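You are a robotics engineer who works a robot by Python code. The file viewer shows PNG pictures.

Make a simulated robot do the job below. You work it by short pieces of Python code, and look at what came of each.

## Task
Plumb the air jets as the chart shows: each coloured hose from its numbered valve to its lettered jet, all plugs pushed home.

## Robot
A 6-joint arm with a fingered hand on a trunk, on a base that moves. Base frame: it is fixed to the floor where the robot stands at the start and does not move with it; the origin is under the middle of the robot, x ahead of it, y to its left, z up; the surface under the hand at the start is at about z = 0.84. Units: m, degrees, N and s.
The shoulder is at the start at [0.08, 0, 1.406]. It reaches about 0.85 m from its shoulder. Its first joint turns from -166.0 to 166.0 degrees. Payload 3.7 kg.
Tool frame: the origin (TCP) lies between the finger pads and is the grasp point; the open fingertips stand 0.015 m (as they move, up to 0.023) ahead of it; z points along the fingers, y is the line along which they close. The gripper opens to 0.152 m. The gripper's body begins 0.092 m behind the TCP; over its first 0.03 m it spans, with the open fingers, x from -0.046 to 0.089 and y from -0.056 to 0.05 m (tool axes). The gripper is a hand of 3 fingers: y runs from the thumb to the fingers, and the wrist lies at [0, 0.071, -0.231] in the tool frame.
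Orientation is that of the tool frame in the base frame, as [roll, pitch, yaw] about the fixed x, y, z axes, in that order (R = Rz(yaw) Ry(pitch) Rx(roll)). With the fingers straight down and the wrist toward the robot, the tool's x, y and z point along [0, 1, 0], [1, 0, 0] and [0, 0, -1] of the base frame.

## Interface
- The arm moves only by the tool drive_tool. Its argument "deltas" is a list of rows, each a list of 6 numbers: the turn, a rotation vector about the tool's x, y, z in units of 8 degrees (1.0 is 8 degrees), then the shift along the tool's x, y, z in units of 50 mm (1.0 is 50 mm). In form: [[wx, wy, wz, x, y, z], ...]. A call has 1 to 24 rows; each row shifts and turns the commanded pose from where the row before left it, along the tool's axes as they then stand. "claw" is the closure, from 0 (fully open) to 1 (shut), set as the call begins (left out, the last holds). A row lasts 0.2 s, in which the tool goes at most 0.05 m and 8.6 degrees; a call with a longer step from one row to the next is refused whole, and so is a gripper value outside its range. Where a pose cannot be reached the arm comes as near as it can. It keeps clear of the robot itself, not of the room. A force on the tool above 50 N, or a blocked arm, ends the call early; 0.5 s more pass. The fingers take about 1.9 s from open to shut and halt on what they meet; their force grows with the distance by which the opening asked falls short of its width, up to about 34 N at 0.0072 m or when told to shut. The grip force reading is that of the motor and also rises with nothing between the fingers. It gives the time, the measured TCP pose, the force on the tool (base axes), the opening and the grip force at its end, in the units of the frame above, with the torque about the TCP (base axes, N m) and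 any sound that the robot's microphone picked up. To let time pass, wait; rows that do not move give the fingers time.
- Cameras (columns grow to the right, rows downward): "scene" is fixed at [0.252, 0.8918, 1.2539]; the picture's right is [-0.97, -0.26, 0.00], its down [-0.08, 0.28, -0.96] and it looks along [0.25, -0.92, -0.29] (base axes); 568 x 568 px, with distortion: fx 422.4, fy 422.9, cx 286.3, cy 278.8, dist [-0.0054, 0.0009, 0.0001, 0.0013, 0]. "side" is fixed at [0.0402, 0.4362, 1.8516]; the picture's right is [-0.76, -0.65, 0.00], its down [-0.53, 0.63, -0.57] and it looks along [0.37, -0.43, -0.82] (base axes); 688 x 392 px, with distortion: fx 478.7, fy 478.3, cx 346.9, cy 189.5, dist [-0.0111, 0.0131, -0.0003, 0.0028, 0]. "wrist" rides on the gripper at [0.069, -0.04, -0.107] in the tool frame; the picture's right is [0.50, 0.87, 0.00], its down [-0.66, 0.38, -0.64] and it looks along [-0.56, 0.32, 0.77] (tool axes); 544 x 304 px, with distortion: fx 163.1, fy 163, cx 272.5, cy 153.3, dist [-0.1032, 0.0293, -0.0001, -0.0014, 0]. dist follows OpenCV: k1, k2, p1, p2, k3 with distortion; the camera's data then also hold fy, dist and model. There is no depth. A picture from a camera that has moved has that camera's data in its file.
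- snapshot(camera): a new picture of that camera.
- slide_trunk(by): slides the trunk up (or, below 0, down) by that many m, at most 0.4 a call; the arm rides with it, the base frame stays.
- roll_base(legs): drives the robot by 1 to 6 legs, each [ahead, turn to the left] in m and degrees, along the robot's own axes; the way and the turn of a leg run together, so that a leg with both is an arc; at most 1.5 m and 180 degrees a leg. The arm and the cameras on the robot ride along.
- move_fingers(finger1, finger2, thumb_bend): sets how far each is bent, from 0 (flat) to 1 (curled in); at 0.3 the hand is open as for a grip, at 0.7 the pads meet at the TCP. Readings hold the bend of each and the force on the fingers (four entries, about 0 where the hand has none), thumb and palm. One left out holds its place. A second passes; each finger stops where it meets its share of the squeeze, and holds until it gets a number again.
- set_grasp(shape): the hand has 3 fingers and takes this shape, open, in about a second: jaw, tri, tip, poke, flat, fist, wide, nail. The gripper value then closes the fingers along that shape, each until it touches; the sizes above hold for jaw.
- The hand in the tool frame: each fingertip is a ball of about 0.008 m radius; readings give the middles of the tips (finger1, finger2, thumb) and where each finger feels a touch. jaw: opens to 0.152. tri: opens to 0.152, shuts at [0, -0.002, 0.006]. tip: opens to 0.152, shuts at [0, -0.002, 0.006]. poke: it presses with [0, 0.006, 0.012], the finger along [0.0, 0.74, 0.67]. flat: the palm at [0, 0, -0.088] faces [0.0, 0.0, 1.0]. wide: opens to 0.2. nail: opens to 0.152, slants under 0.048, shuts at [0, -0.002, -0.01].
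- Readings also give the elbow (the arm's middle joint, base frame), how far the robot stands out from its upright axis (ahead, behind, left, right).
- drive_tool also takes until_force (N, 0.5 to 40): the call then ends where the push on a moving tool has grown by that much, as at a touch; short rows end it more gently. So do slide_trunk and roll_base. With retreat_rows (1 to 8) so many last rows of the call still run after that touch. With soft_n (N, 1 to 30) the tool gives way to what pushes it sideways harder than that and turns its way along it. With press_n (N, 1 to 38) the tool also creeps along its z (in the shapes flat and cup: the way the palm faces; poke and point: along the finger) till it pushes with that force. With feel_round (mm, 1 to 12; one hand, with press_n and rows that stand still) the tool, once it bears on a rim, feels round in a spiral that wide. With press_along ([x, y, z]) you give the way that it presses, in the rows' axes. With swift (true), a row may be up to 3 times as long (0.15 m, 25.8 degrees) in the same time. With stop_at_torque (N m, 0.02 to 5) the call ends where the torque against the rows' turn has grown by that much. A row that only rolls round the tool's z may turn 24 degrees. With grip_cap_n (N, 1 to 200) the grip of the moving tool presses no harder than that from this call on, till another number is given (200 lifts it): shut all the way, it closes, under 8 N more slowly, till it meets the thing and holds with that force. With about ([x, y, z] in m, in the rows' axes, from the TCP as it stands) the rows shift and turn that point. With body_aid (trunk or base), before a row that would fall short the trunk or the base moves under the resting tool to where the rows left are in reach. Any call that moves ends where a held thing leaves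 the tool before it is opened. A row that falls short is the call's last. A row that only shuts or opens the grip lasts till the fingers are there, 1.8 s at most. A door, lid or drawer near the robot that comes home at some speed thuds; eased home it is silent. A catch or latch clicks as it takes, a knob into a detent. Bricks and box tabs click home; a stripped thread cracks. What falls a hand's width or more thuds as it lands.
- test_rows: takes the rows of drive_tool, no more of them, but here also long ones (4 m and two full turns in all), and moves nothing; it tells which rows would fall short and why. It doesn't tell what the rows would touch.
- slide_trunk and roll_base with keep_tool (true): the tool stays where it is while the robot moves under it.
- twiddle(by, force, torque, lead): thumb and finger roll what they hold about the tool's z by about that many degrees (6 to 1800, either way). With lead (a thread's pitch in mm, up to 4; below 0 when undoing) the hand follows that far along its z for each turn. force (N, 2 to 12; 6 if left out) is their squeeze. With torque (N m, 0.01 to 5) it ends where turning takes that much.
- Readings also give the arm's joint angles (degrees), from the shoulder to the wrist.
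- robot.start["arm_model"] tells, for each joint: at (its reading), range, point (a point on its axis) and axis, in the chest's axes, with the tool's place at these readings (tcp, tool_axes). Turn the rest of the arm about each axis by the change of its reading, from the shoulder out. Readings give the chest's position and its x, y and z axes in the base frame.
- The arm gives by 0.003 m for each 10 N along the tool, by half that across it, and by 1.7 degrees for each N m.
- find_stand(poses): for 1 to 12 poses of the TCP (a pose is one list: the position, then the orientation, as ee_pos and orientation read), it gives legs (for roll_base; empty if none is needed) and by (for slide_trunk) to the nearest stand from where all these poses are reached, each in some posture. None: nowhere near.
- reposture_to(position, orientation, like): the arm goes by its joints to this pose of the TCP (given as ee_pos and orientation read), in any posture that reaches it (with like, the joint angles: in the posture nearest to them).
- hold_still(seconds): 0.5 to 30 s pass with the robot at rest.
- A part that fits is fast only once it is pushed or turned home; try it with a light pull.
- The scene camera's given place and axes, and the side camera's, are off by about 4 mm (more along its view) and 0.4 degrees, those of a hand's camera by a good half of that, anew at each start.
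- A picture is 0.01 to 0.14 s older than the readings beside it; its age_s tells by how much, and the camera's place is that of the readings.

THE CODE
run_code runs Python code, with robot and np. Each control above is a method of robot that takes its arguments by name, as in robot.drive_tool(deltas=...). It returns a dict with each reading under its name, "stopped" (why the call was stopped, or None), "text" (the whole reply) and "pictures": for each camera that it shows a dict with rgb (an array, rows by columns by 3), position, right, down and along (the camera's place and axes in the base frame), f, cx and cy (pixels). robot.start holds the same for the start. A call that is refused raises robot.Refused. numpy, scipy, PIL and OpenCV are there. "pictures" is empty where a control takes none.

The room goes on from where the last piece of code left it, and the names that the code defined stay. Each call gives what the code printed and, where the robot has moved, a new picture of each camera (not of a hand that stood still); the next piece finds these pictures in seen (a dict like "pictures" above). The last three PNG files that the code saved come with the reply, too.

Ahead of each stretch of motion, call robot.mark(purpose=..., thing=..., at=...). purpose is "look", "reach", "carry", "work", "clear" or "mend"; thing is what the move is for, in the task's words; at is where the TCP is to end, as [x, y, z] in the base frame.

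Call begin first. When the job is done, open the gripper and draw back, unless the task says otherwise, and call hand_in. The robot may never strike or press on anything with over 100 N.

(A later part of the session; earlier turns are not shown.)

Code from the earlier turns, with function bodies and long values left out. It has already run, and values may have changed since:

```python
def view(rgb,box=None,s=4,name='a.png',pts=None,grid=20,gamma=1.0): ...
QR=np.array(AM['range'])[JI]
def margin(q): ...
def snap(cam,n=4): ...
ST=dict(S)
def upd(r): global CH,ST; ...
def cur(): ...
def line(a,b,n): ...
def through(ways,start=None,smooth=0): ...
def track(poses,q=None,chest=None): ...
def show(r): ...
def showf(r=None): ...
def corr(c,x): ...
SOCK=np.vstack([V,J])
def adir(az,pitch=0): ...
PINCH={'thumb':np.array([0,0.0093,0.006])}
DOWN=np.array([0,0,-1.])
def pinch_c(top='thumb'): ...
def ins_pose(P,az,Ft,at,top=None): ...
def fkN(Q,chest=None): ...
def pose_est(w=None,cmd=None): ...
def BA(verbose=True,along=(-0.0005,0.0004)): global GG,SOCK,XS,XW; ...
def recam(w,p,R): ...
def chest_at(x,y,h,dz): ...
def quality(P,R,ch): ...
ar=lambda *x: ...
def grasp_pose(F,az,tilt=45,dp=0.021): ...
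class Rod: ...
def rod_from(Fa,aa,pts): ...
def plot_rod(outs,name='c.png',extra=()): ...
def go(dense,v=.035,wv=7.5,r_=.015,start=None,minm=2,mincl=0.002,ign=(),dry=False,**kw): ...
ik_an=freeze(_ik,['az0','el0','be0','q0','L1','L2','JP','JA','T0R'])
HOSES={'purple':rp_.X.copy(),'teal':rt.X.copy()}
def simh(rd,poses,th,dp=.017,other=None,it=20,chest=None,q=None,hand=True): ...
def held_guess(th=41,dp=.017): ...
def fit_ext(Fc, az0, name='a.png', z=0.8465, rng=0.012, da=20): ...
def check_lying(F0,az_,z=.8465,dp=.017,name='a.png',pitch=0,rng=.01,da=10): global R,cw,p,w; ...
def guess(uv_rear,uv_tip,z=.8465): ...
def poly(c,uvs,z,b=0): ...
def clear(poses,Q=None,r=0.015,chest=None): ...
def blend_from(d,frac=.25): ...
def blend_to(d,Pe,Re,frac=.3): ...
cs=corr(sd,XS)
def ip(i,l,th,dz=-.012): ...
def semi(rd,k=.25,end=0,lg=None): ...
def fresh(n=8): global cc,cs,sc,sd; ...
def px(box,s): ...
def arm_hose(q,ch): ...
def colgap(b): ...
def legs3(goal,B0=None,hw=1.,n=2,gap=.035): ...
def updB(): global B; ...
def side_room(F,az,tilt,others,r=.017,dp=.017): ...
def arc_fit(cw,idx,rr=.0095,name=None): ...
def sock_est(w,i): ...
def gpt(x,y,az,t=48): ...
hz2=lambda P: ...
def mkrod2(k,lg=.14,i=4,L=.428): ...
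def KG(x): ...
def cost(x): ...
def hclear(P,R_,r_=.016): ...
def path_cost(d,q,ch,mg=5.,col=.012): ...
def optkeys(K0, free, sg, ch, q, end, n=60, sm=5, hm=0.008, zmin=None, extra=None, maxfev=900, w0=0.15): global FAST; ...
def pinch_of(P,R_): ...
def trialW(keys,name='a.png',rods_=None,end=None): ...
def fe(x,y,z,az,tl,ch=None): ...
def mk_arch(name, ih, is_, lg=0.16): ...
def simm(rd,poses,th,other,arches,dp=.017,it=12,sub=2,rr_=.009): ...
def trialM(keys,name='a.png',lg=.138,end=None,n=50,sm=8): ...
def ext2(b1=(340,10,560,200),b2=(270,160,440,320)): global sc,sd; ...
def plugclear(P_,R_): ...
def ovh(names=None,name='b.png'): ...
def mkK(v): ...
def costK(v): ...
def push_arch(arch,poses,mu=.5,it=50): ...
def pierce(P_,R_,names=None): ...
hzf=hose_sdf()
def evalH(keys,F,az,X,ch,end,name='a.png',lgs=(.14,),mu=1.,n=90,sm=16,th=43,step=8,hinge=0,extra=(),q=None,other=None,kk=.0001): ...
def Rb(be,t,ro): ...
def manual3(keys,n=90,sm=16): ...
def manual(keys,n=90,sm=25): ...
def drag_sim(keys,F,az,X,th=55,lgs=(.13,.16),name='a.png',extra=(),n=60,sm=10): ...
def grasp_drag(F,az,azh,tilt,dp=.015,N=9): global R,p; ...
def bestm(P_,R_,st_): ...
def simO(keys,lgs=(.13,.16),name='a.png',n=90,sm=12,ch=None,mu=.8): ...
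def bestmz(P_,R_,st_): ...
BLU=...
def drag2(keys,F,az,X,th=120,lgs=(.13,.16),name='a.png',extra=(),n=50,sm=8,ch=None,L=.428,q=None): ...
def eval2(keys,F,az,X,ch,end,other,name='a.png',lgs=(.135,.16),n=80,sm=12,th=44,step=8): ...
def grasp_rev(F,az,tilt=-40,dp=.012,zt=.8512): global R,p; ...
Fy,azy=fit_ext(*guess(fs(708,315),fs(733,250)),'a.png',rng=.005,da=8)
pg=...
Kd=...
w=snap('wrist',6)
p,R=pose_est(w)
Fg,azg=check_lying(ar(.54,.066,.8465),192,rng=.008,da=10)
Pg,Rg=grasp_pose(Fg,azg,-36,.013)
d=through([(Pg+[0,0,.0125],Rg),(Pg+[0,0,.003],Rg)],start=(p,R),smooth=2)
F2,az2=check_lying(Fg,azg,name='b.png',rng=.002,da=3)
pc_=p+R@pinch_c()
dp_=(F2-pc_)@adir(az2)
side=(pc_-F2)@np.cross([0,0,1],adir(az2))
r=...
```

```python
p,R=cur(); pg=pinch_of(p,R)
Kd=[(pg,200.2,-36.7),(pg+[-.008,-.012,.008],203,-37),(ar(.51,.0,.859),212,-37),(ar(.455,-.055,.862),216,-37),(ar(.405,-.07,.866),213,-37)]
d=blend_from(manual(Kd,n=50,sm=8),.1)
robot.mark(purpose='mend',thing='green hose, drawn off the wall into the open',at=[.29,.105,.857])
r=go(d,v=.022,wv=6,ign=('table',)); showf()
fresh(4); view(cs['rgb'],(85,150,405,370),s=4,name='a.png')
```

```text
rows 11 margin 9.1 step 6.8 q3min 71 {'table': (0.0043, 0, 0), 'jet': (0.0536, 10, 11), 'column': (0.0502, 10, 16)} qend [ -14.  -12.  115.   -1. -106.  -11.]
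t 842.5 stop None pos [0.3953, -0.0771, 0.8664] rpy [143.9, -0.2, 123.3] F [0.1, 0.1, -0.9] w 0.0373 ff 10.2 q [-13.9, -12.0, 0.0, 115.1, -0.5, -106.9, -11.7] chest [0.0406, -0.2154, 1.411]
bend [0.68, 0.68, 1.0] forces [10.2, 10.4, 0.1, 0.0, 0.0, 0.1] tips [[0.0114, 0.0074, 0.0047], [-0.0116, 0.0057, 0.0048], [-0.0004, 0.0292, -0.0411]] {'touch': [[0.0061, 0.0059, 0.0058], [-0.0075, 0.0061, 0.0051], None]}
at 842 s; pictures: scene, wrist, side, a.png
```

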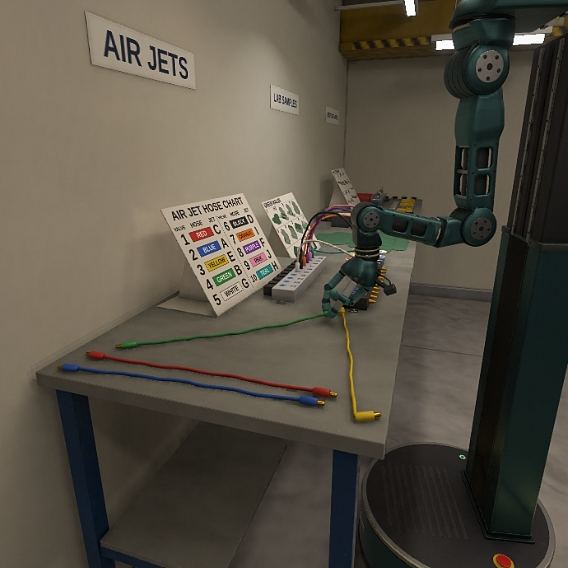

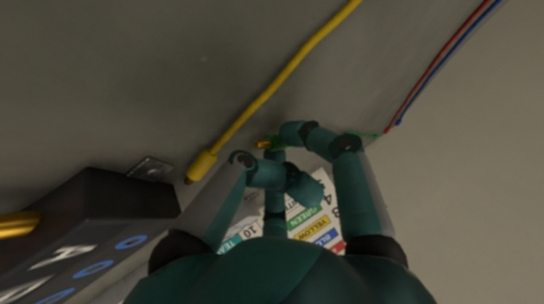

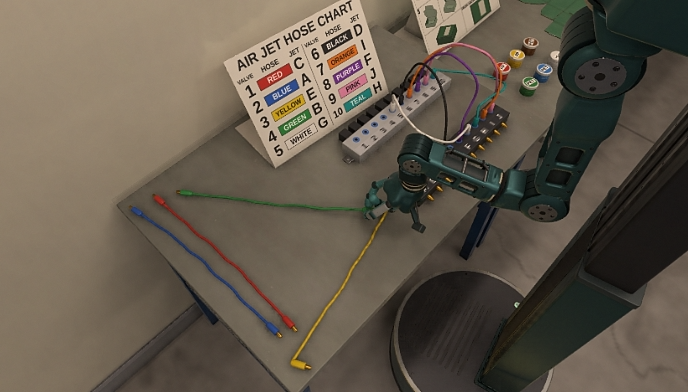

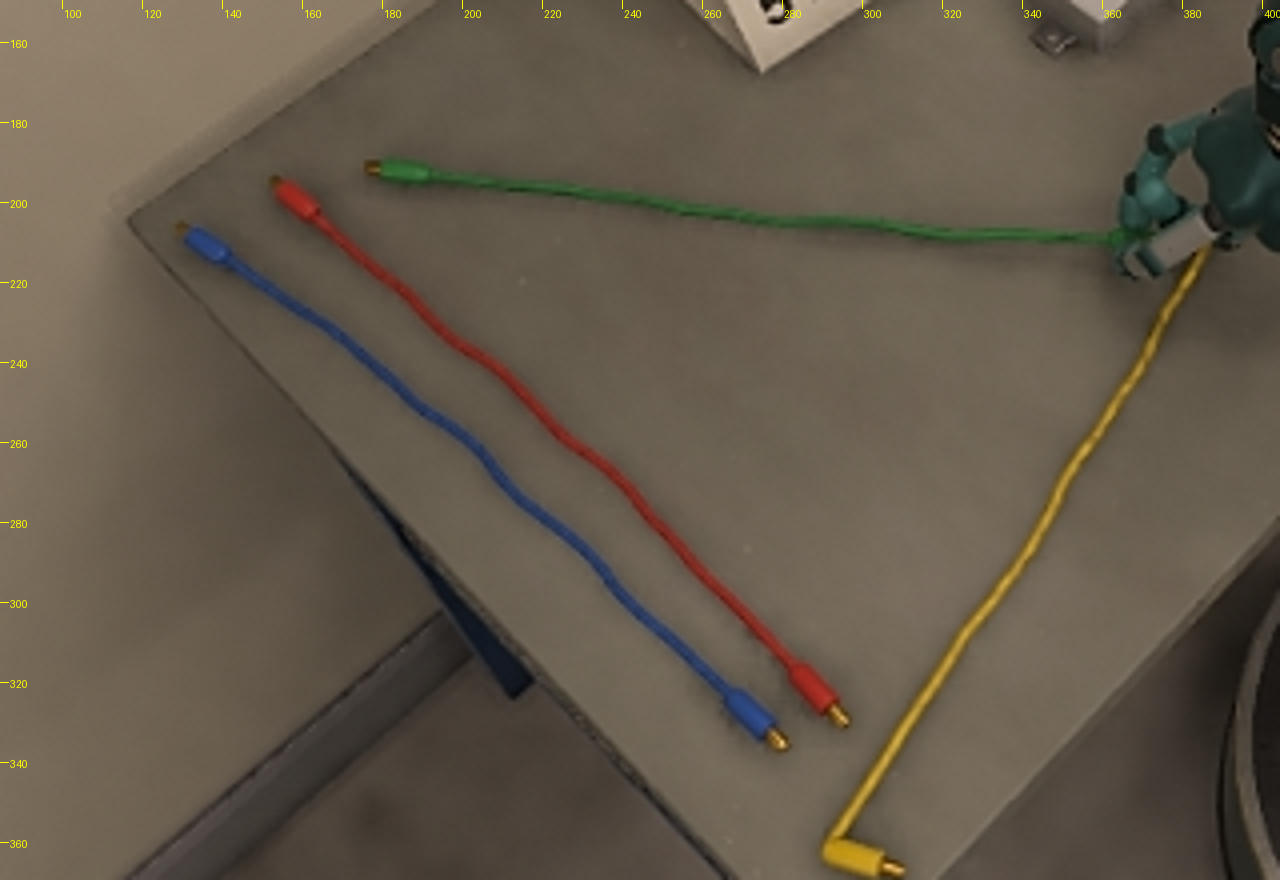

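```python
fresh(8); fs=px((85,150),4)
Fgf,azgf=fit_ext(*guess(fs(428,175),fs(366,167)),'b.png',rng=.005,da=8)
RED=poly(cs,[fs(*u) for u in [(270,176),(318,212),(400,287),(450,342),(500,372),(560,435),(615,472),(700,575),(795,668),(848,725)]],.8445)
print(np.round(RED[[0,1,-2,-1]],3),side_room(Fgf,azgf,48,[RED]))
p,R=cur(); pg=pinch_of(p,R)
Xa=np.vstack([poly(cs,[fs(*u) for u in [(540,187),(680,207),(780,221),(870,223),(950,235),(1080,238)]],.843),[pg+[.012,.008,-.02]],[pg-adir(33)*.028-[0,0,.02]]])
S1=(.11,-.04,20); print(bestmz(*gpt(*Fgf[:2],azgf),S1))
ch1=chest_at(*S1,.066); endB=ins_pose(SOCK[11]+[0,0,.033],235,*held_guess(46,.017))
pf=Fgf-adir(azgf)*.017
for dzp in (-.04,-.08,-.12):
    for q in ik_an(*gpt(*Fgf[:2],azgf,49),chest_at(*S1,dzp)): print(dzp,np.round(q),round(margin(q)))
```

```text
[0.8007 0.1795 0.8465] 31.1 0.72
[[0.854 0.23  0.844]
 [0.809 0.227 0.844]
 [0.378 0.242 0.844]
 [0.335 0.246 0.844]] [0.0284]
 35[-0.19,-0.01]
-0.04 [  11.   26.   44.  -51.   28. -132.] 27
-0.04 [ 11.  26.  44. 129. -28.  48.] 35
-0.08 [  11.   22.   60.  -74.   22. -107.] 33
-0.08 [ 11.  22.  60. 106. -22.  73.] 58
-0.12 [ 11.  21.  71. -98.  22. -81.] 33
-0.12 [ 11.  21.  71.  82. -22.  99.] 69
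at 842 s; pictures: b.png
```

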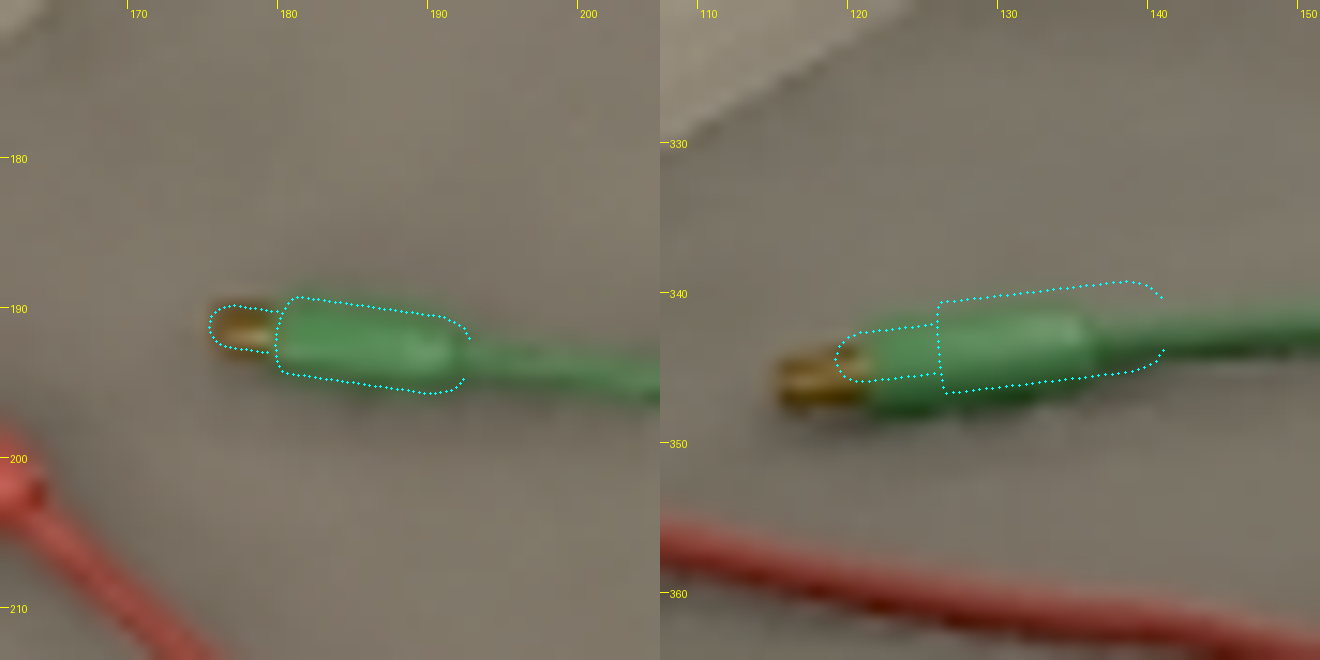

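```python
def sweep_path(qa,keys,end,ch,n=80,sm=12,nj=24):
    d2=blend_to(manual(keys,n=n,sm=sm),*end,.12); qe=quality(*d2[-1],ch)[1]; Q2=track(d2[::-1],q=qe,chest=ch)[::-1]
    Qall=np.vstack([np.linspace(qa,Q2[0],nj)[:-1],Q2])
    for k in range(10): Qall[1:nj+12]=(Qall[:nj+11]+Qall[2:nj+13]+2*Qall[1:nj+12])/4
    Pq,Rq,_=fkN(Qall,ch); d=list(zip(Pq,Rq)); d=blend_to(d[:nj+20],*d2[21-1+0],.3)+d2[21:] if False else d
    return d,Qall
def evalS(d,Q,F,az,X,ch,name='a.png',lgs=(.14,),hinge=1,th=44,step=8,extra=(),tilt0=49):
    print('margins',np.round([margin(x) for x in Q[::step]]),'q3min',np.round(Q[:,2].min()),clear(d,Q,.016,ch),'arm',min(arm_hose(q,ch) for q in Q[::4]),'hoses',[hclear(*x)[0] for x in d[-36::5]])
    fin=[]
    for lg in lgs:
        rd=Rod(rod_from(F,adir(az),X),lg,.15,.9,.428); semi(rd,.0001,hinge); P0,R0=grasp_pose(F,az,tilt0,.017); pre=line((P0,R0),d[0],max(2,int(np.linalg.norm(P0-d[0][0])/.012)))
        simh(rd,pre,th,hand=False,chest=ch,q=Q[0]); o=simh(rd,d+[d[-1]]*4,th,chest=ch,q=Q[0],it=25); fin.append(o); Xf=o[-1][2]; a=Xf[-3]-Xf[-5]
        print(lg,'kap',[int(x[3]) for x in o[::step]],'side',[int(x[4]) for x in o[::step]],'hand %.3f'%min(x[5] for x in o),'tail',np.round(Xf[-2],3),'az %.0f'%np.degrees(np.arctan2(a[1],a[0])),'plug az %.0f'%np.degrees(np.arctan2(*(Xf[-1]-Xf[-3])[1::-1])),'hose gap',[round(float(hzf(x[2][3:]).min()),3) for x in o[-50::6]])
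    plot_rod(fin[0][::7]+[fin[0][-1]],name,extra=list(HOSES.values())+[RED,BLU]+list(extra)+[o[-1][2] for o in fin[1:]]); return fin
YEL=poly(cs,[fs(*u) for u in [(1222,215),(1160,320),(1140,365),(1070,470),(1030,550),(965,635),(900,735),(830,845)]],.8435); YEL=np.vstack([Fy-adir(azy)*.0,YEL])
qa=min(ik_an(*gpt(*Fgf[:2],azgf,49),chest_at(*S1,-.12)),key=lambda q:q[3])
Kg=[(ar(.735,.06,1.27),-25,70),(ar(.68,-.02,1.27),-50,68),(ar(.60,-.13,1.23),-78,56),(ar(.50,-.21,1.16),-100,30),(ar(.42,-.238,1.06),-115,-6),(ar(.375,-.245,.98),-123,-31),(ar(.362,-.247,.95),-125,-43),(pinch_of(*endB),-125,-46)]
d,Q=sweep_path(qa,Kg,endB,ch1); print(np.round(Q[:50:6])); print([(np.round(pinch_of(*x),2).tolist()) for x in d[:30:6]])
fin=evalS(d,Q,Fgf,azgf,Xa,ch1,lgs=(.14,.16),extra=[YEL])
```

```text
[[  11.   21.   71.  -98.   22.  -81.]
 [   6.   20.   81.  -95.    3.  -92.]
 [   1.   20.   91.  -91.  -15. -103.]
 [  -4.   19.  101.  -88.  -34. -114.]
 [  -8.   19.  108.  -87.  -51. -122.]
 [  -9.   20.  108.  -93.  -62. -124.]
 [  -7.   21.  108.  -97.  -72. -126.]
 [  -4.   21.  108.  -98.  -79. -128.]
 [   0.   22.  108.  -98.  -86. -130.]]
[[0.79, 0.17, 1.03], [0.82, 0.15, 1.12], [0.81, 0.12, 1.2], [0.78, 0.08, 1.25], [0.73, 0.05, 1.27]]
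margins [33. 58. 50. 39. 39. 38. 29. 20. 11.  2. -4. -3.  6.] q3min 71.0 {'jet': (0.0405, 102, 4), 'plugs': (0.0313, 102, 10)} arm 0.104 hoses [0.18, 0.147, 0.111, 0.078, 0.048, 0.023, 0.006, -0.009]
0.14 kap [10, 10, 12, 14, 14, 15, 14, 13, 13, 14, 15, 17, 20, 19] side [0, 0, 0, 0, 0, -1, 0, 0, 0, 0, 0, -1, -1, -1] hand 0.007 tail [0.613 0.032 0.847] az 50 plug az 18 hose gap [0.276, 0.237, 0.198, 0.161, 0.125, 0.091, 0.062, 0.046, 0.044]
0.16 kap [8, 8, 10, 11, 11, 11, 13, 12, 12, 12, 13, 14, 16, 15] side [0, 0, 0, 0, 0, 0, 0, 0, 0, 0, 0, 0, 0, 0] hand 0.007 tail [0.574 0.038 0.847] az 55 plug az 26 hose gap [0.276, 0.237, 0.199, 0.161, 0.125, 0.091, 0.062, 0.046, 0.044]
at 842 s; pictures: a.png
```

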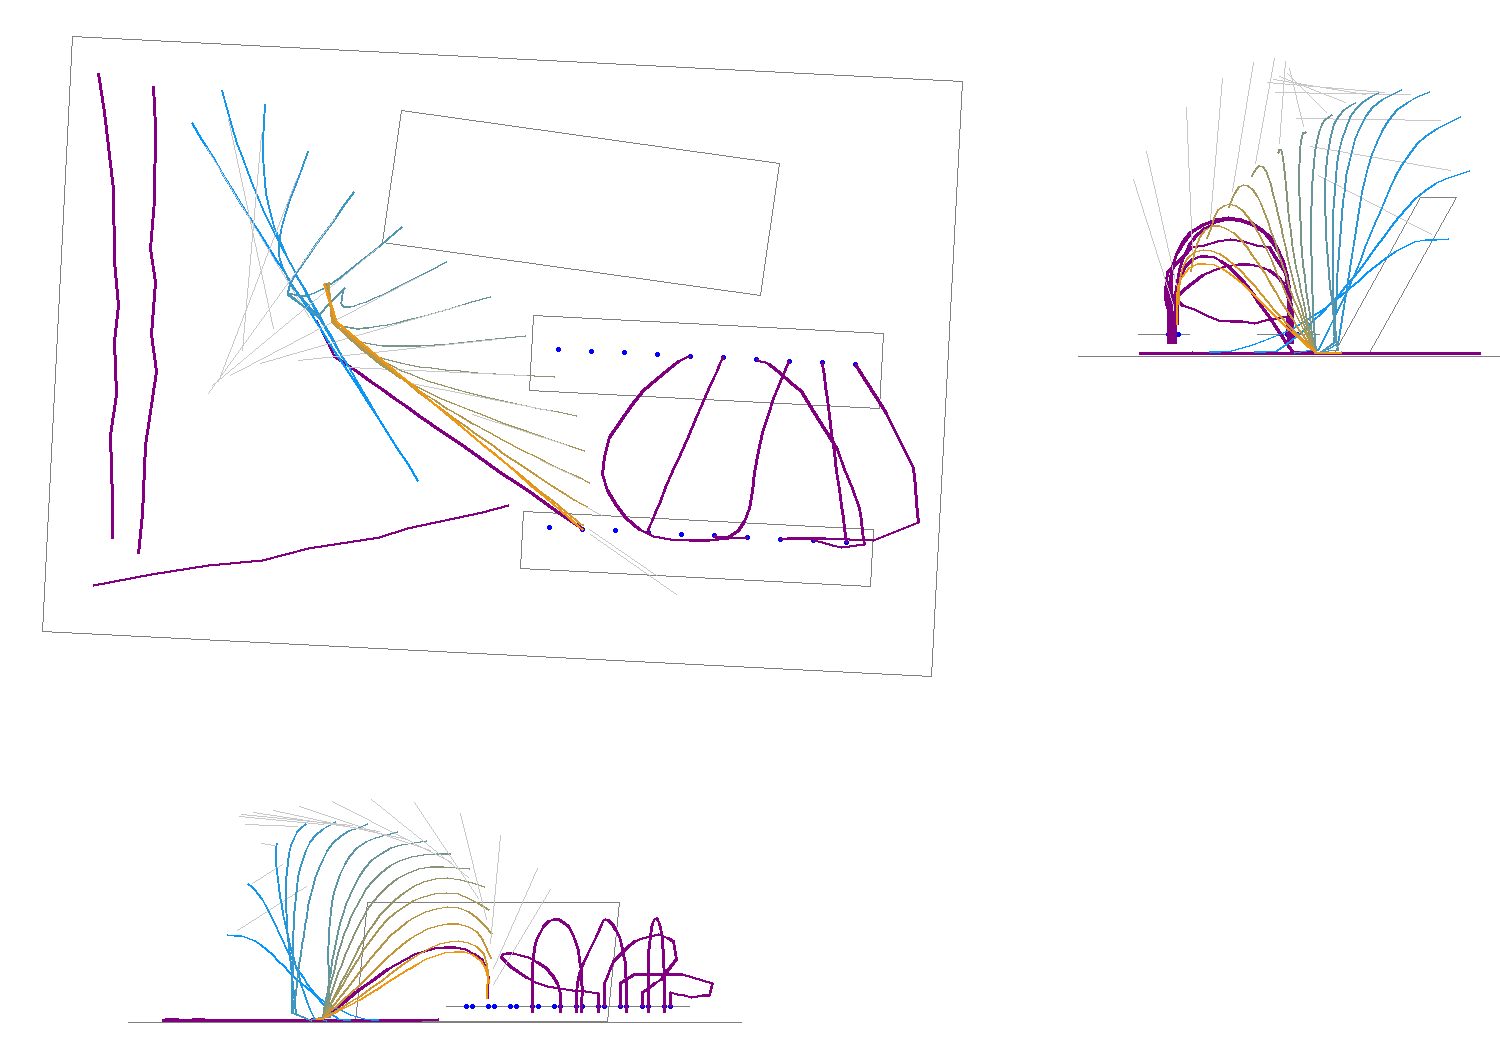

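```python
import time, inspect
from PIL import Image
for c,nm in (('side','a.png'),('scene','b.png'),('wrist','c.png')):
    s_=robot.snapshot(camera=c)['pictures'][c]
    im=Image.fromarray(s_['rgb']); im=im.resize((im.width*2,im.height*2),Image.LANCZOS); im.save(nm)
show(ST); showf()
```

```text
t 842.5 stop None pos [0.3953, -0.0771, 0.8664] rpy [143.9, -0.2, 123.3] F [0.1, 0.1, -0.9] w 0.0373 ff 10.2 q [-13.9, -12.0, 0.0, 115.1, -0.5, -106.9, -11.7] chest [0.0406, -0.2154, 1.411]
bend [0.68, 0.68, 1.0] forces [10.2, 10.4, 0.1, 0.0, 0.0, 0.1] tips [[0.0114, 0.0074, 0.0047], [-0.0116, 0.0057, 0.0048], [-0.0004, 0.0292, -0.0411]] {'touch': [[0.0061, 0.0059, 0.0058], [-0.0075, 0.0061, 0.0051], None]}
at 842 s; pictures: a.png, b.png, c.png
```

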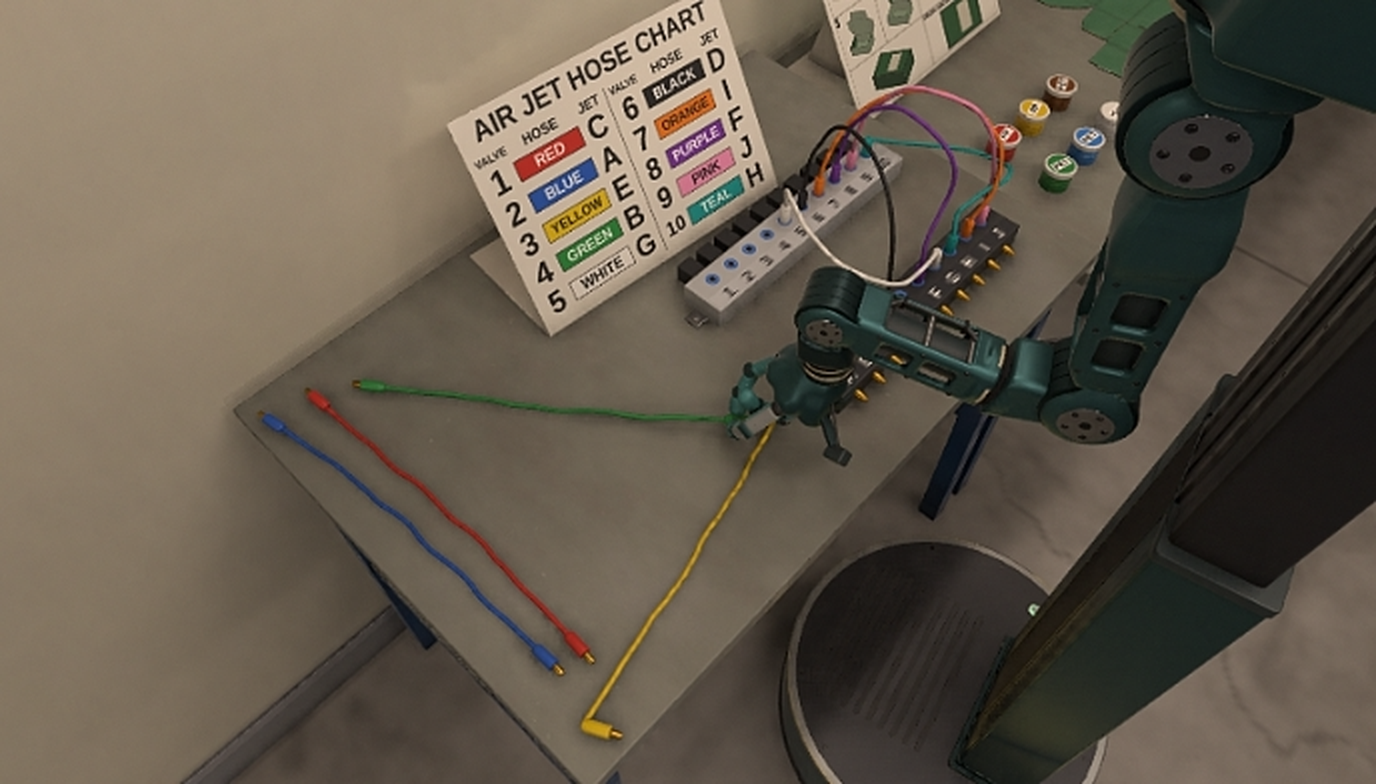

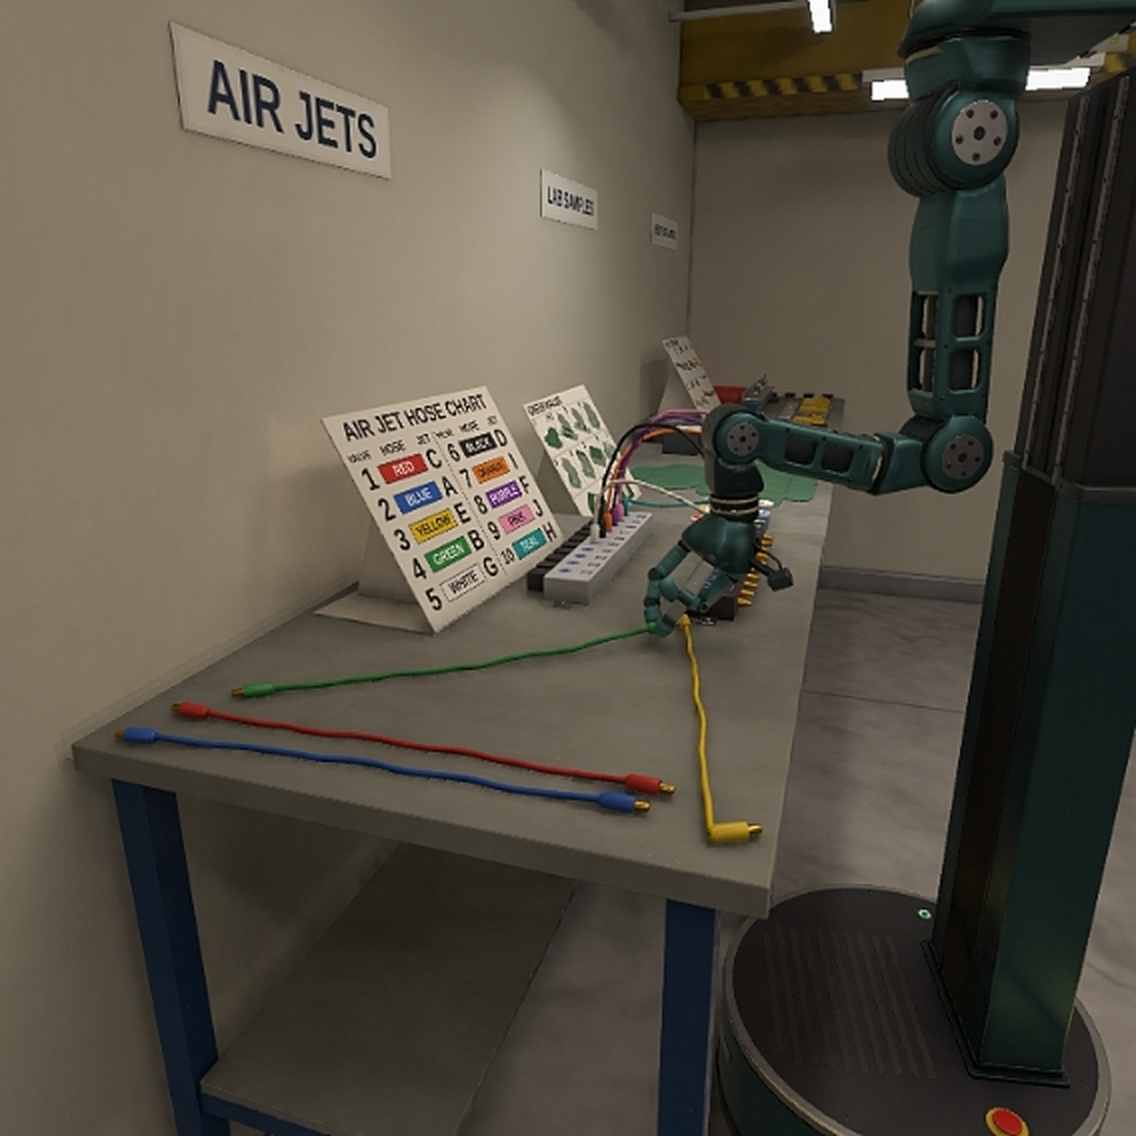

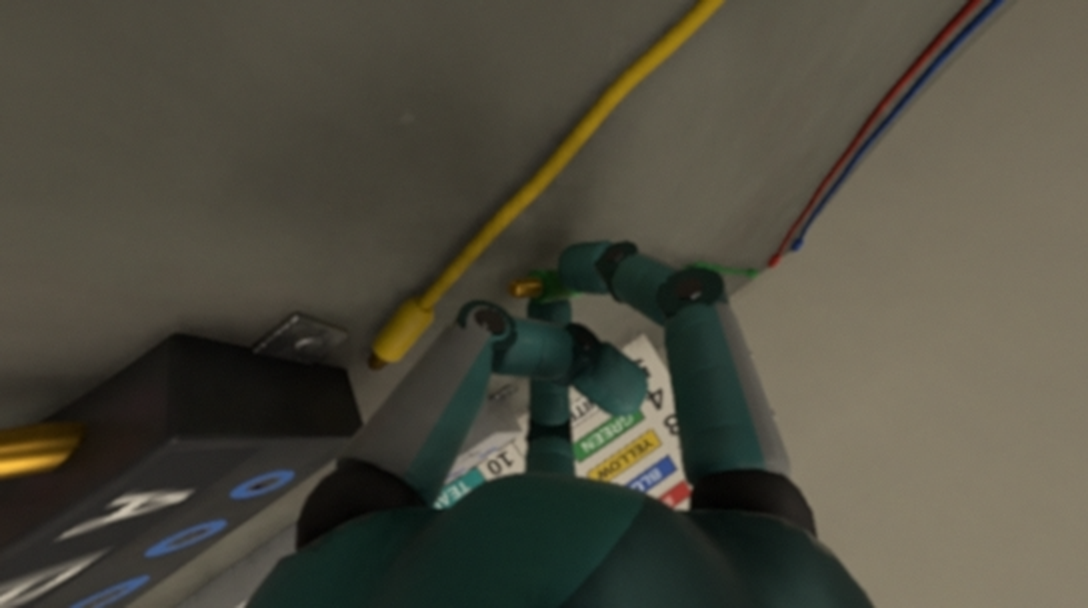

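```python
print(QR)
for th in (40,44,48):
  for l in (215,222,229,235,242):
    out=[]
    for dzp in (.033,0.):
        P_,R_=ip(11,l,th,dzp); m,q_,d_=quality(P_,R_,chest_at(*S1,.066)); out.append((round(float(m),1),hclear(P_,R_)[:2],pierce(P_,R_)))
    print(th,l,out,np.round(q_))
```

```text
[[-164.  164.]
 [ -66.  124.]
 [   2.  147.]
 [-164.  164.]
 [-115.   55.]
 [-172.  172.]]
40 215 [(14.3, (-0.005, 18), []), (21.5, (-0.006, 21), [])] [  93.    2.   92.   -0.  -94. -108.]
40 222 [(14.7, (-0.005, 18), []), (21.8, (-0.008, 21), [])] [  92.    4.   89.   -0.  -93. -114.]
40 229 [(15.1, (-0.009, 19), []), (22.3, (-0.008, 21), [])] [  91.    6.   87.   -0.  -93. -120.]
40 235 [(15.5, (-0.009, 19), []), (22.8, (-0.01, 22), ['white'])] [  90.    7.   85.   -0.  -92. -125.]
40 242 [(16.1, (-0.011, 19), []), (23.3, (-0.009, 22), ['white'])] [  89.    9.   83.   -0.  -92. -131.]
44 215 [(14.7, (-0.005, 18), []), (21.9, (-0.006, 21), [])] [  95.    3.   89.    4.  -93. -110.]
44 222 [(14.8, (-0.006, 18), []), (22.0, (-0.008, 21), [])] [  94.    5.   86.    4.  -93. -116.]
44 229 [(15.0, (-0.007, 19), []), (22.3, (-0.007, 21), [])] [  93.    7.   83.    3.  -93. -122.]
44 235 [(15.3, (-0.01, 19), []), (22.6, (-0.007, 22), ['white'])] [  92.    9.   81.    3.  -92. -127.]
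44 242 [(15.7, (-0.009, 19), []), (23.0, (-0.01, 22), ['white'])] [  90.   11.   78.    3.  -92. -132.]
48 215 [(15.1, (-0.004, 18), []), (22.3, (-0.004, 21), [])] [  98.    4.   86.    7.  -93. -113.]
48 222 [(15.0, (-0.006, 18), []), (22.2, (-0.009, 21), [])] [  97.    6.   83.    7.  -93. -119.]
48 229 [(15.0, (-0.006, 19), []), (22.3, (-0.008, 21), [])] [  95.    9.   79.    7.  -93. -124.]
48 235 [(15.1, (-0.009, 19), []), (22.5, (-0.009, 22), ['white'])] [  94.   11.   77.    6.  -92. -129.]
48 242 [(15.4, (-0.01, 19), ['white']), (22.9, (-0.01, 23), ['white'])] [  92.   13.   73.    6.  -92. -134.]
at 842 s; pictures: none, as the robot has not moved
```

```python
chL=chest_at(*S1,-.12); chH=chest_at(*S1,.066)
azg=31.
Pg_,Rg_=grasp_pose(Fgf,azg,49,.017)
for q_ in ik_an(Pg_,Rg_,chL): print(np.round(q_),round(margin(q_),1))
qa=min(ik_an(Pg_,Rg_,chL),key=lambda x:np.abs(x-ar(11,21,71,-98,22,-81)).sum()) if False else min(ik_an(Pg_,Rg_,chL),key=lambda x:np.abs(x-np.array([11,21,71,-98,22,-81])).sum())
Xg=np.linspace(Fgf-adir(azg)*.04,ar(.385,-.083,.843),12); Xg[:,2]=.843
end=ip(11,226,44,.033); print(end[0])
Kg2=[(ar(.735,.06,1.27),-25,70),(ar(.68,-.02,1.27),-50,68),(ar(.60,-.13,1.225),-78,56),(ar(.50,-.205,1.14),-102,30),(ar(.425,-.232,1.04),-120,-4),(ar(.38,-.243,.972),-130,-30),(ar(.364,-.247,.945),-134,-43),(end[0],-134,-46)]
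d,Q=sweep_path(qa,Kg2,end,chH)
print(np.round(Q[::6]))
fin=evalS(d,Q,Fgf,azg,Xg,chH,'a.png',lgs=(.14,.16))
```

```text
[ 10.  21.  71. -99.  22. -81.] 33.3
[ 10.  21.  71.  81. -22.  99.] 69.4
[ 0.3548 -0.2546  0.9232]
[[  10.   21.   71.  -99.   22.  -81.]
 [   6.   20.   81.  -95.    3.  -92.]
 [   1.   20.   91.  -91.  -15. -103.]
 [  -4.   19.  101.  -88.  -34. -114.]
 [  -8.   19.  108.  -87.  -51. -122.]
 [  -9.   20.  108.  -93.  -62. -124.]
 [  -7.   21.  108.  -97.  -72. -126.]
 [  -4.   21.  108.  -98.  -79. -128.]
 [  -0.   21.  108.  -98.  -86. -129.]
 [   5.   21.  109.  -96.  -93. -130.]
 [  11.   20.  112.  -91. -100. -132.]
 [  18.   19.  114.  -85. -106. -132.]
 [  27.   17.  117.  -76. -112. -130.]
 [  38.   15.  119.  -62. -118. -126.]
 [  52.   11.  120.  -45. -119. -120.]
 [  68.    7.  116.  -25. -116. -115.]
 [  83.    5.  107.   -7. -109. -115.]
 [  94.    6.   92.    4. -100. -119.]]
margins [33. 58. 50. 39. 39. 38. 29. 20. 11.  3. -4. -2.  6.] q3min 71.0 {'jet': (0.0394, 102, 4), 'plugs': (0.0379, 102, 10)} arm 0.107 hoses [0.174, 0.14, 0.104, 0.069, 0.039, 0.015, 0.001, -0.005]
0.14 kap [10, 10, 12, 14, 14, 15, 13, 12, 11, 12, 12, 14, 19, 20] side [0, 0, 0, 0, 0, -1, 0, 0, 0, 0, 0, 0, 0, 0] hand 0.007 tail [0.617 0.04  0.847] az 47 plug az 71 hose gap [0.275, 0.234, 0.193, 0.155, 0.117, 0.082, 0.054, 0.045, 0.045]
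0.16 kap [8, 8, 10, 11, 11, 11, 12, 10, 9, 9, 10, 11, 14, 15] side [0, 0, 0, 0, 0, 0, 0, 0, 0, 0, 0, 0, 2, 3] hand 0.007 tail [0.571 0.042 0.847] az 57 plug az 5 hose gap [0.275, 0.234, 0.194, 0.155, 0.118, 0.082, 0.055, 0.045, 0.045]
at 842 s; pictures: a.png
```

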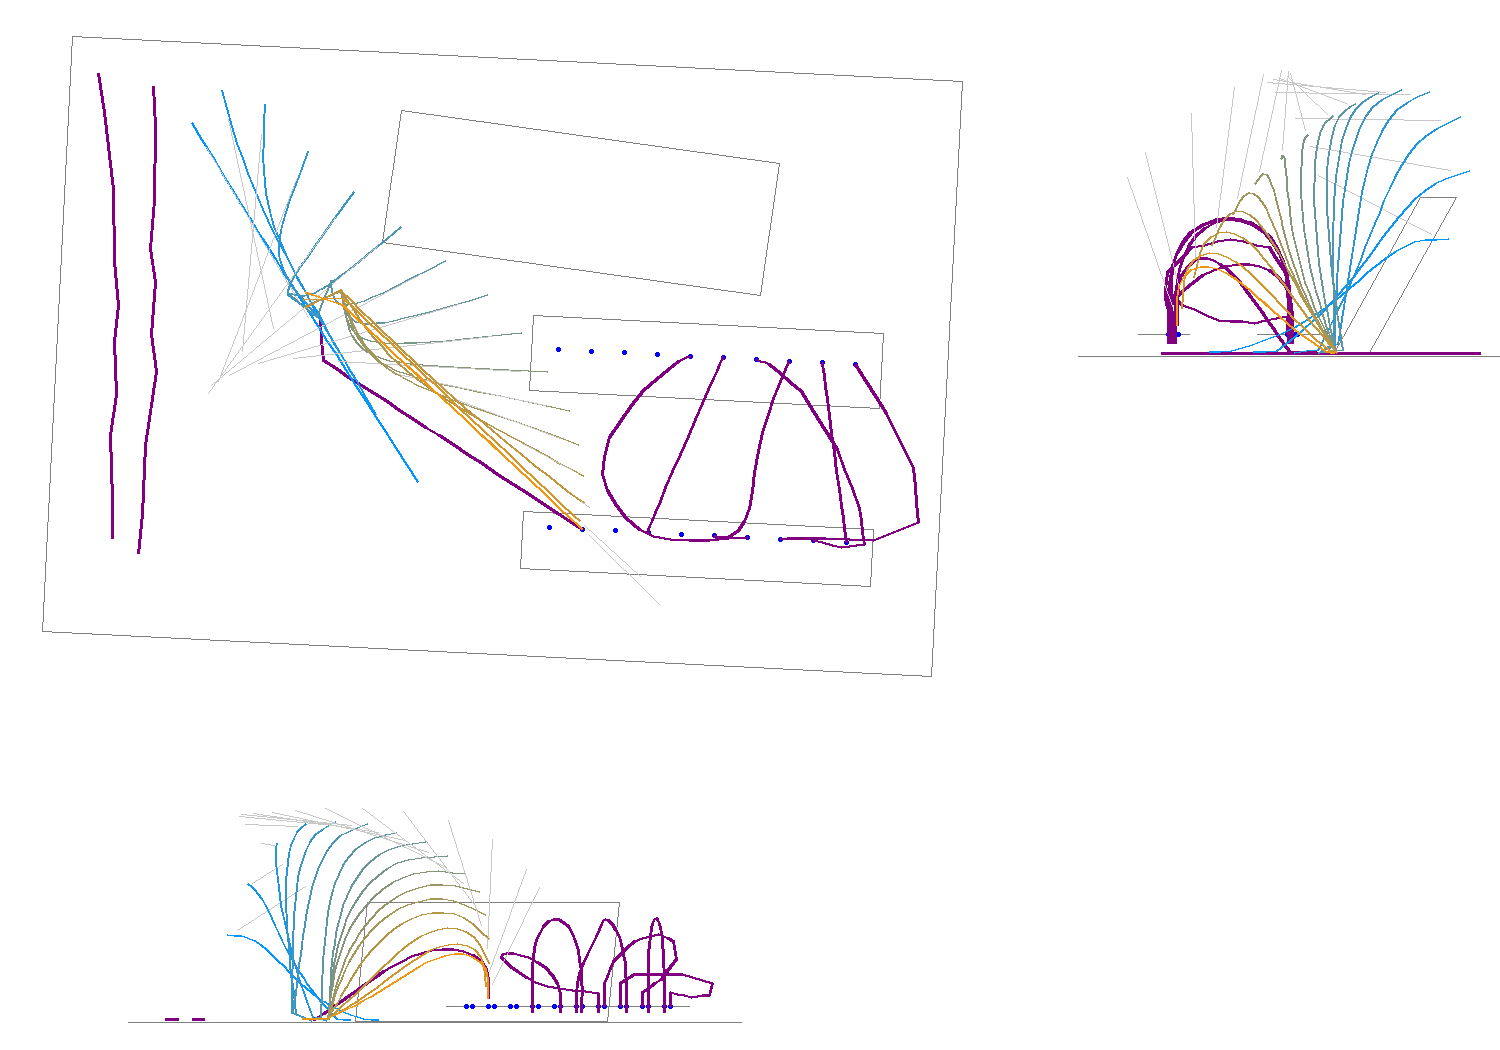

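```python
T=[('g far',*gpt(.8007,.1795,31)),('B226',*ip(11,226,44,.033)),('g tail',*gpt(.54,.08,60)),('V4 95',*ip(3,95,40,.033)),('y stiff',*gpt(.384,-.151,-71.5)),('V3 301',*ip(2,301,44,.033)),('y tail',*gpt(.56,.11,84)),('E229',*ip(14,229,40,.033)),('b far',*gpt(.855,.288,5)),('A235',*ip(10,235,44,.033)),('V2 95',*ip(1,95,40,.033)),('r far',*gpt(.84,.229,3)),('V1 303',*ip(0,303,44,.033)),('C229',*ip(12,229,40,.033))]
stands=[S1,(.08,-.04,20),(.05,-.04,20),(.08,-.09,20),(.05,-.09,20),(.08,0.,20)]
print(' '*10,stands)
for nm,P_,R_ in T: print('%-8s'%nm,'  '.join('%-17s'%bestmz(P_,R_,s) for s in stands))
print([round(colgap(np.array(s)),3) for s in stands])
```

```text
[(0.11, -0.04, 20), (0.08, -0.04, 20), (0.05, -0.04, 20), (0.08, -0.09, 20), (0.05, -0.09, 20), (0.08, 0.0, 20)]
g far     35[-0.19,-0.01]    35[-0.19,-0.05]    31[-0.22,-0.08]    35[-0.19,-0.08]    34[-0.22,-0.12]    34[-0.19,-0.05] 
B226      15[+0.02,+0.07]    16[+0.02,+0.07]    17[+0.02,+0.07]    14[+0.02,+0.07]    15[+0.02,+0.07]    18[+0.02,+0.07] 
g tail    30[-0.15,+0.07]    30[-0.15,+0.07]    30[-0.15,+0.02]    30[-0.15,+0.07]    30[-0.15,+0.07]    26[-0.15,+0.07] 
V4 95     22[-0.01,+0.07]    25[-0.01,+0.07]    30[-0.05,+0.07]    22[-0.01,+0.07]    26[-0.01,+0.07]    29[-0.01,+0.07] 
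y stiff   12[+0.02,+0.07]    17[-0.19,+0.07]    20[-0.19,+0.07]     7[+0.02,+0.07]    11[-0.19,+0.07]    24[-0.22,+0.07] 
V3 301     9[-0.15,-0.12]     6[-0.26,-0.22]   -99[]               12[-0.15,-0.08]     8[-0.22,-0.19]   -99[]            
y tail    15[-0.15,+0.02]    16[-0.15,-0.01]    16[-0.19,-0.05]    22[-0.15,-0.01]    22[-0.19,-0.01]    11[-0.15,-0.01] 
E229      24[-0.01,+0.07]    25[-0.01,+0.07]    27[-0.01,+0.07]    19[+0.02,+0.07]    20[+0.02,+0.07]    26[-0.05,+0.07] 
b far     29[-0.26,-0.15]    23[-0.29,-0.19]    20[-0.33,-0.26]    21[-0.33,-0.26]    10[-0.40,-0.36]    26[-0.26,-0.15] 
A235      14[+0.02,+0.07]    15[+0.02,+0.07]    15[+0.02,+0.07]    14[+0.07,+0.07]    14[+0.02,+0.07]    16[+0.02,+0.07] 
V2 95     19[+0.02,+0.07]    22[-0.01,+0.07]    26[-0.01,+0.07]    20[+0.02,+0.07]    24[-0.01,+0.07]    24[-0.01,+0.07] 
r far     30[-0.22,-0.08]    26[-0.22,-0.12]    24[-0.26,-0.19]    23[-0.26,-0.15]    24[-0.29,-0.22]    33[-0.22,-0.12] 
V1 303    14[-0.08,-0.01]    15[-0.12,-0.05]    11[-0.19,-0.15]    17[-0.08,-0.01]    17[-0.12,-0.08]    12[-0.19,-0.15] 
C229      17[+0.02,+0.07]    18[+0.02,+0.07]    19[+0.02,+0.07]    15[+0.02,+0.07]    16[+0.02,+0.07]    21[-0.01,+0.07] 
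[np.float64(0.082), np.float64(0.097), np.float64(0.113), np.float64(0.14), np.float64(0.155), np.float64(0.063)]
at 842 s; pictures: none, as the robot has not moved
```

```python
Kg3=[(ar(.70,.12,1.27),-15,70),(ar(.665,.045,1.265),-48,68),(ar(.605,-.06,1.205),-80,57),(ar(.535,-.15,1.115),-100,35),(ar(.465,-.208,1.035),-112,6),(ar(.402,-.238,.978),-123,-23),(ar(.368,-.247,.946),-131,-41),(end[0]+end[1]@PINCH['thumb'],-134,-46)]
d,Q=sweep_path(qa,Kg3,end,chH)
print(np.round(Q[::8]),min(margin(x) for x in Q))
fin=evalS(d,Q,Fgf,azg,Xg,chH,'a.png',lgs=(.14,.16))
```

```text
[[  10.   21.   71.  -99.   22.  -81.]
 [   2.   19.   87.  -92.   -2.  -97.]
 [  -7.   16.  102.  -86.  -26. -113.]
 [ -16.   15.  114.  -84.  -50. -125.]
 [ -17.   21.  106.  -99.  -72. -124.]
 [ -14.   24.  100. -104.  -87. -124.]
 [  -7.   25.   96. -104.  -98. -123.]
 [  -0.   23.   98.  -99. -105. -123.]
 [   9.   21.  102.  -90. -111. -121.]
 [  20.   17.  108.  -77. -114. -119.]
 [  35.   12.  114.  -58. -115. -117.]
 [  57.    8.  115.  -33. -113. -115.]
 [  81.    6.  106.   -9. -108. -117.]] -0.5083392162341767
margins [33. 57. 45. 33. 41. 28. 17. 10.  4.  1. -0.  2.  7.] q3min 71.0 {'jet': (0.0394, 102, 4), 'plugs': (0.0379, 102, 10)} arm 0.105 hoses [0.179, 0.141, 0.105, 0.068, 0.037, 0.014, -0.002, -0.005]
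0.14 kap [10, 10, 12, 14, 14, 12, 8, 6, 6, 6, 9, 19, 20, 20] side [0, 0, 0, 0, 0, 0, 0, 0, 1, 0, 0, 0, 1, 3] hand 0.006 tail [0.577 0.075 0.847] az 56 plug az 56 hose gap [0.292, 0.248, 0.204, 0.16, 0.118, 0.08, 0.051, 0.043, 0.046]
0.16 kap [8, 8, 10, 12, 12, 11, 8, 6, 5, 6, 9, 15, 17, 17] side [0, 0, 0, 0, 0, 0, 0, 0, 0, 0, 0, 1, 1, 3] hand 0.006 tail [0.562 0.067 0.847] az 58 plug az 58 hose gap [0.293, 0.248, 0.204, 0.16, 0.118, 0.08, 0.051, 0.043, 0.045]
at 842 s; pictures: a.png
```

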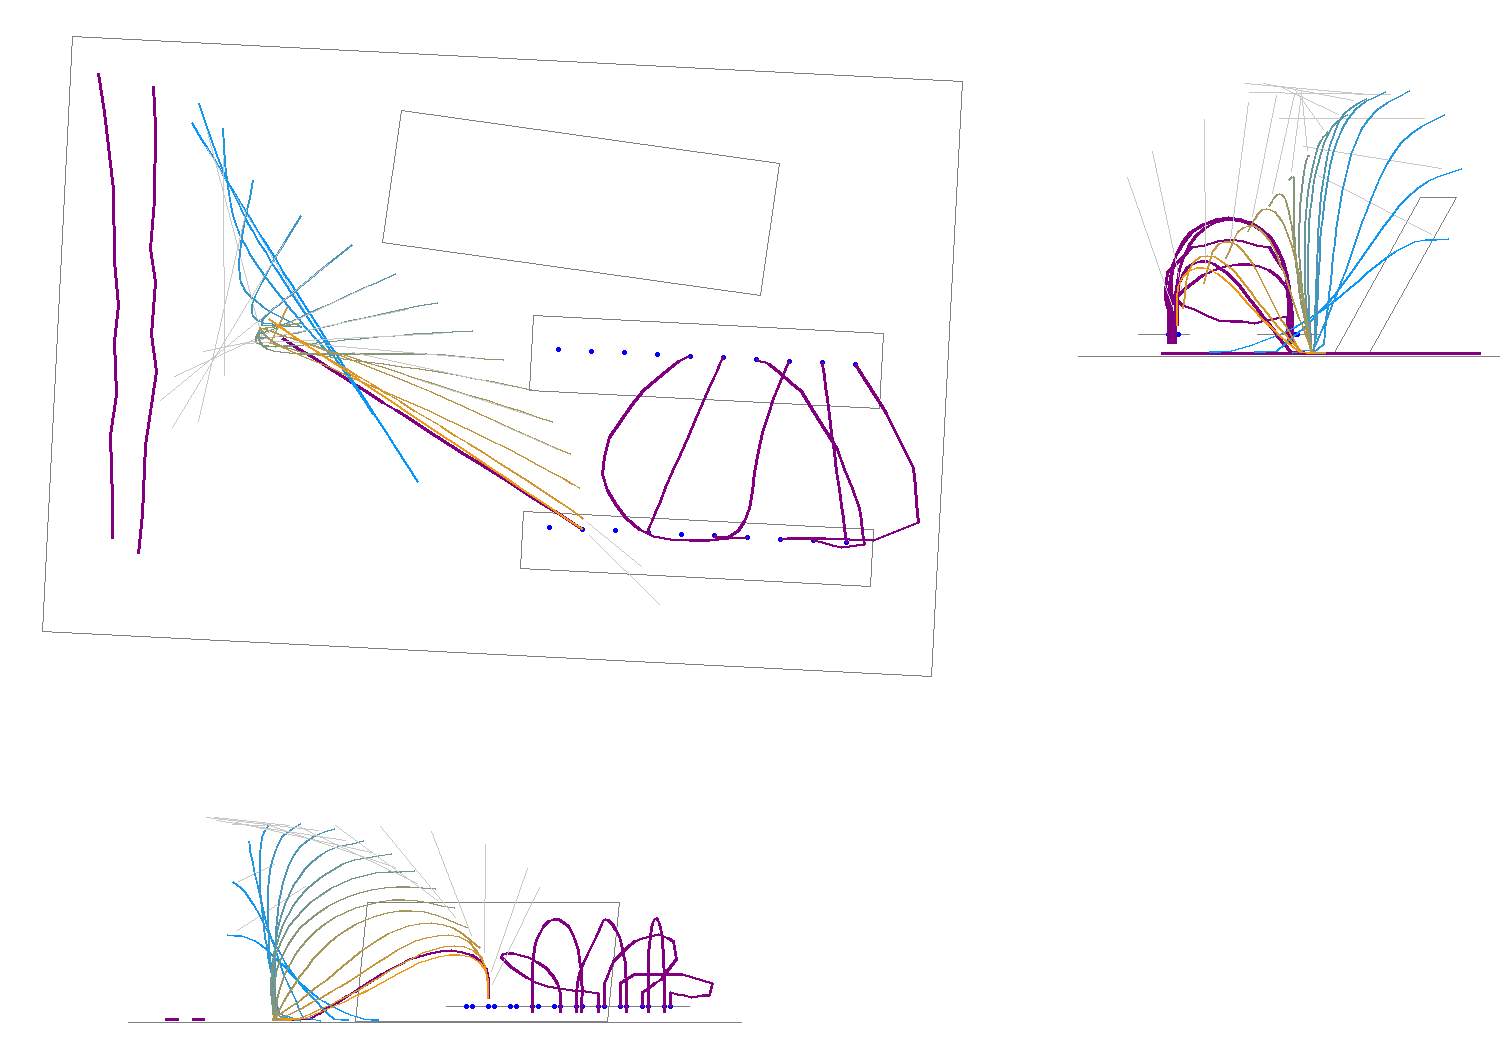

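```python
pe=end[0]+end[1]@PINCH['thumb']
Kg3=[(ar(.70,.125,1.27),-12,70),(ar(.668,.05,1.265),-44,68),(ar(.612,-.055,1.20),-72,57),(ar(.54,-.15,1.105),-90,35),(ar(.468,-.21,1.025),-103,5),(ar(.403,-.24,.972),-117,-24),(ar(.368,-.247,.944),-129,-41),(pe,-134,-46)]
d,Q=sweep_path(qa,Kg3,end,chH)
print(np.round(Q[::8]),min(margin(x) for x in Q))
fin=evalS(d,Q,Fgf,azg,Xg,chH,'a.png',lgs=(.13,.145,.16))
```

```text
[[  10.   21.   71.  -99.   22.  -81.]
 [   2.   18.   87.  -91.   -1.  -98.]
 [  -7.   16.  104.  -83.  -24. -114.]
 [ -15.   14.  115.  -81.  -48. -126.]
 [ -17.   19.  108.  -97.  -69. -125.]
 [ -14.   21.  104. -101.  -82. -124.]
 [  -8.   21.  102. -100.  -92. -124.]
 [  -1.   19.  104.  -94.  -99. -123.]
 [   7.   16.  107.  -86. -103. -122.]
 [  19.   13.  112.  -72. -107. -121.]
 [  36.   10.  115.  -53. -109. -120.]
 [  57.    7.  114.  -30. -109. -120.]
 [  80.    7.  104.   -8. -106. -120.]] 5.995327281481551
margins [33. 56. 43. 32. 39. 33. 23. 16. 12.  8.  6.  6.  9.] q3min 71.0 {'jet': (0.0394, 102, 4), 'plugs': (0.0379, 102, 10)} arm 0.103 hoses [0.174, 0.136, 0.1, 0.066, 0.035, 0.013, -0.003, -0.005]
0.13 kap [11, 11, 13, 16, 16, 11, 8, 8, 10, 12, 13, 18, 22, 23] side [0, 0, 0, 0, 0, 0, 1, 3, 5, 5, 4, 0, 0, 4] hand 0.007 tail [0.584 0.079 0.847] az 56 plug az 51 hose gap [0.289, 0.243, 0.199, 0.156, 0.114, 0.076, 0.048, 0.042, 0.046]
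0.145 kap [9, 9, 11, 13, 14, 11, 7, 6, 6, 7, 9, 18, 19, 19] side [0, 0, 0, 0, 0, 0, 0, 1, 2, 3, 1, 0, 0, 3] hand 0.006 tail [0.572 0.075 0.847] az 57 plug az 57 hose gap [0.289, 0.244, 0.199, 0.156, 0.114, 0.076, 0.048, 0.042, 0.045]
0.16 kap [8, 8, 10, 12, 12, 10, 7, 5, 4, 5, 8, 15, 17, 17] side [0, 0, 0, 0, 0, 0, 0, 0, 0, 0, 0, 0, 0, 3] hand 0.006 tail [0.56  0.069 0.847] az 58 plug az 59 hose gap [0.289, 0.244, 0.2, 0.156, 0.114, 0.076, 0.047, 0.042, 0.045]
at 842 s; pictures: a.png
```

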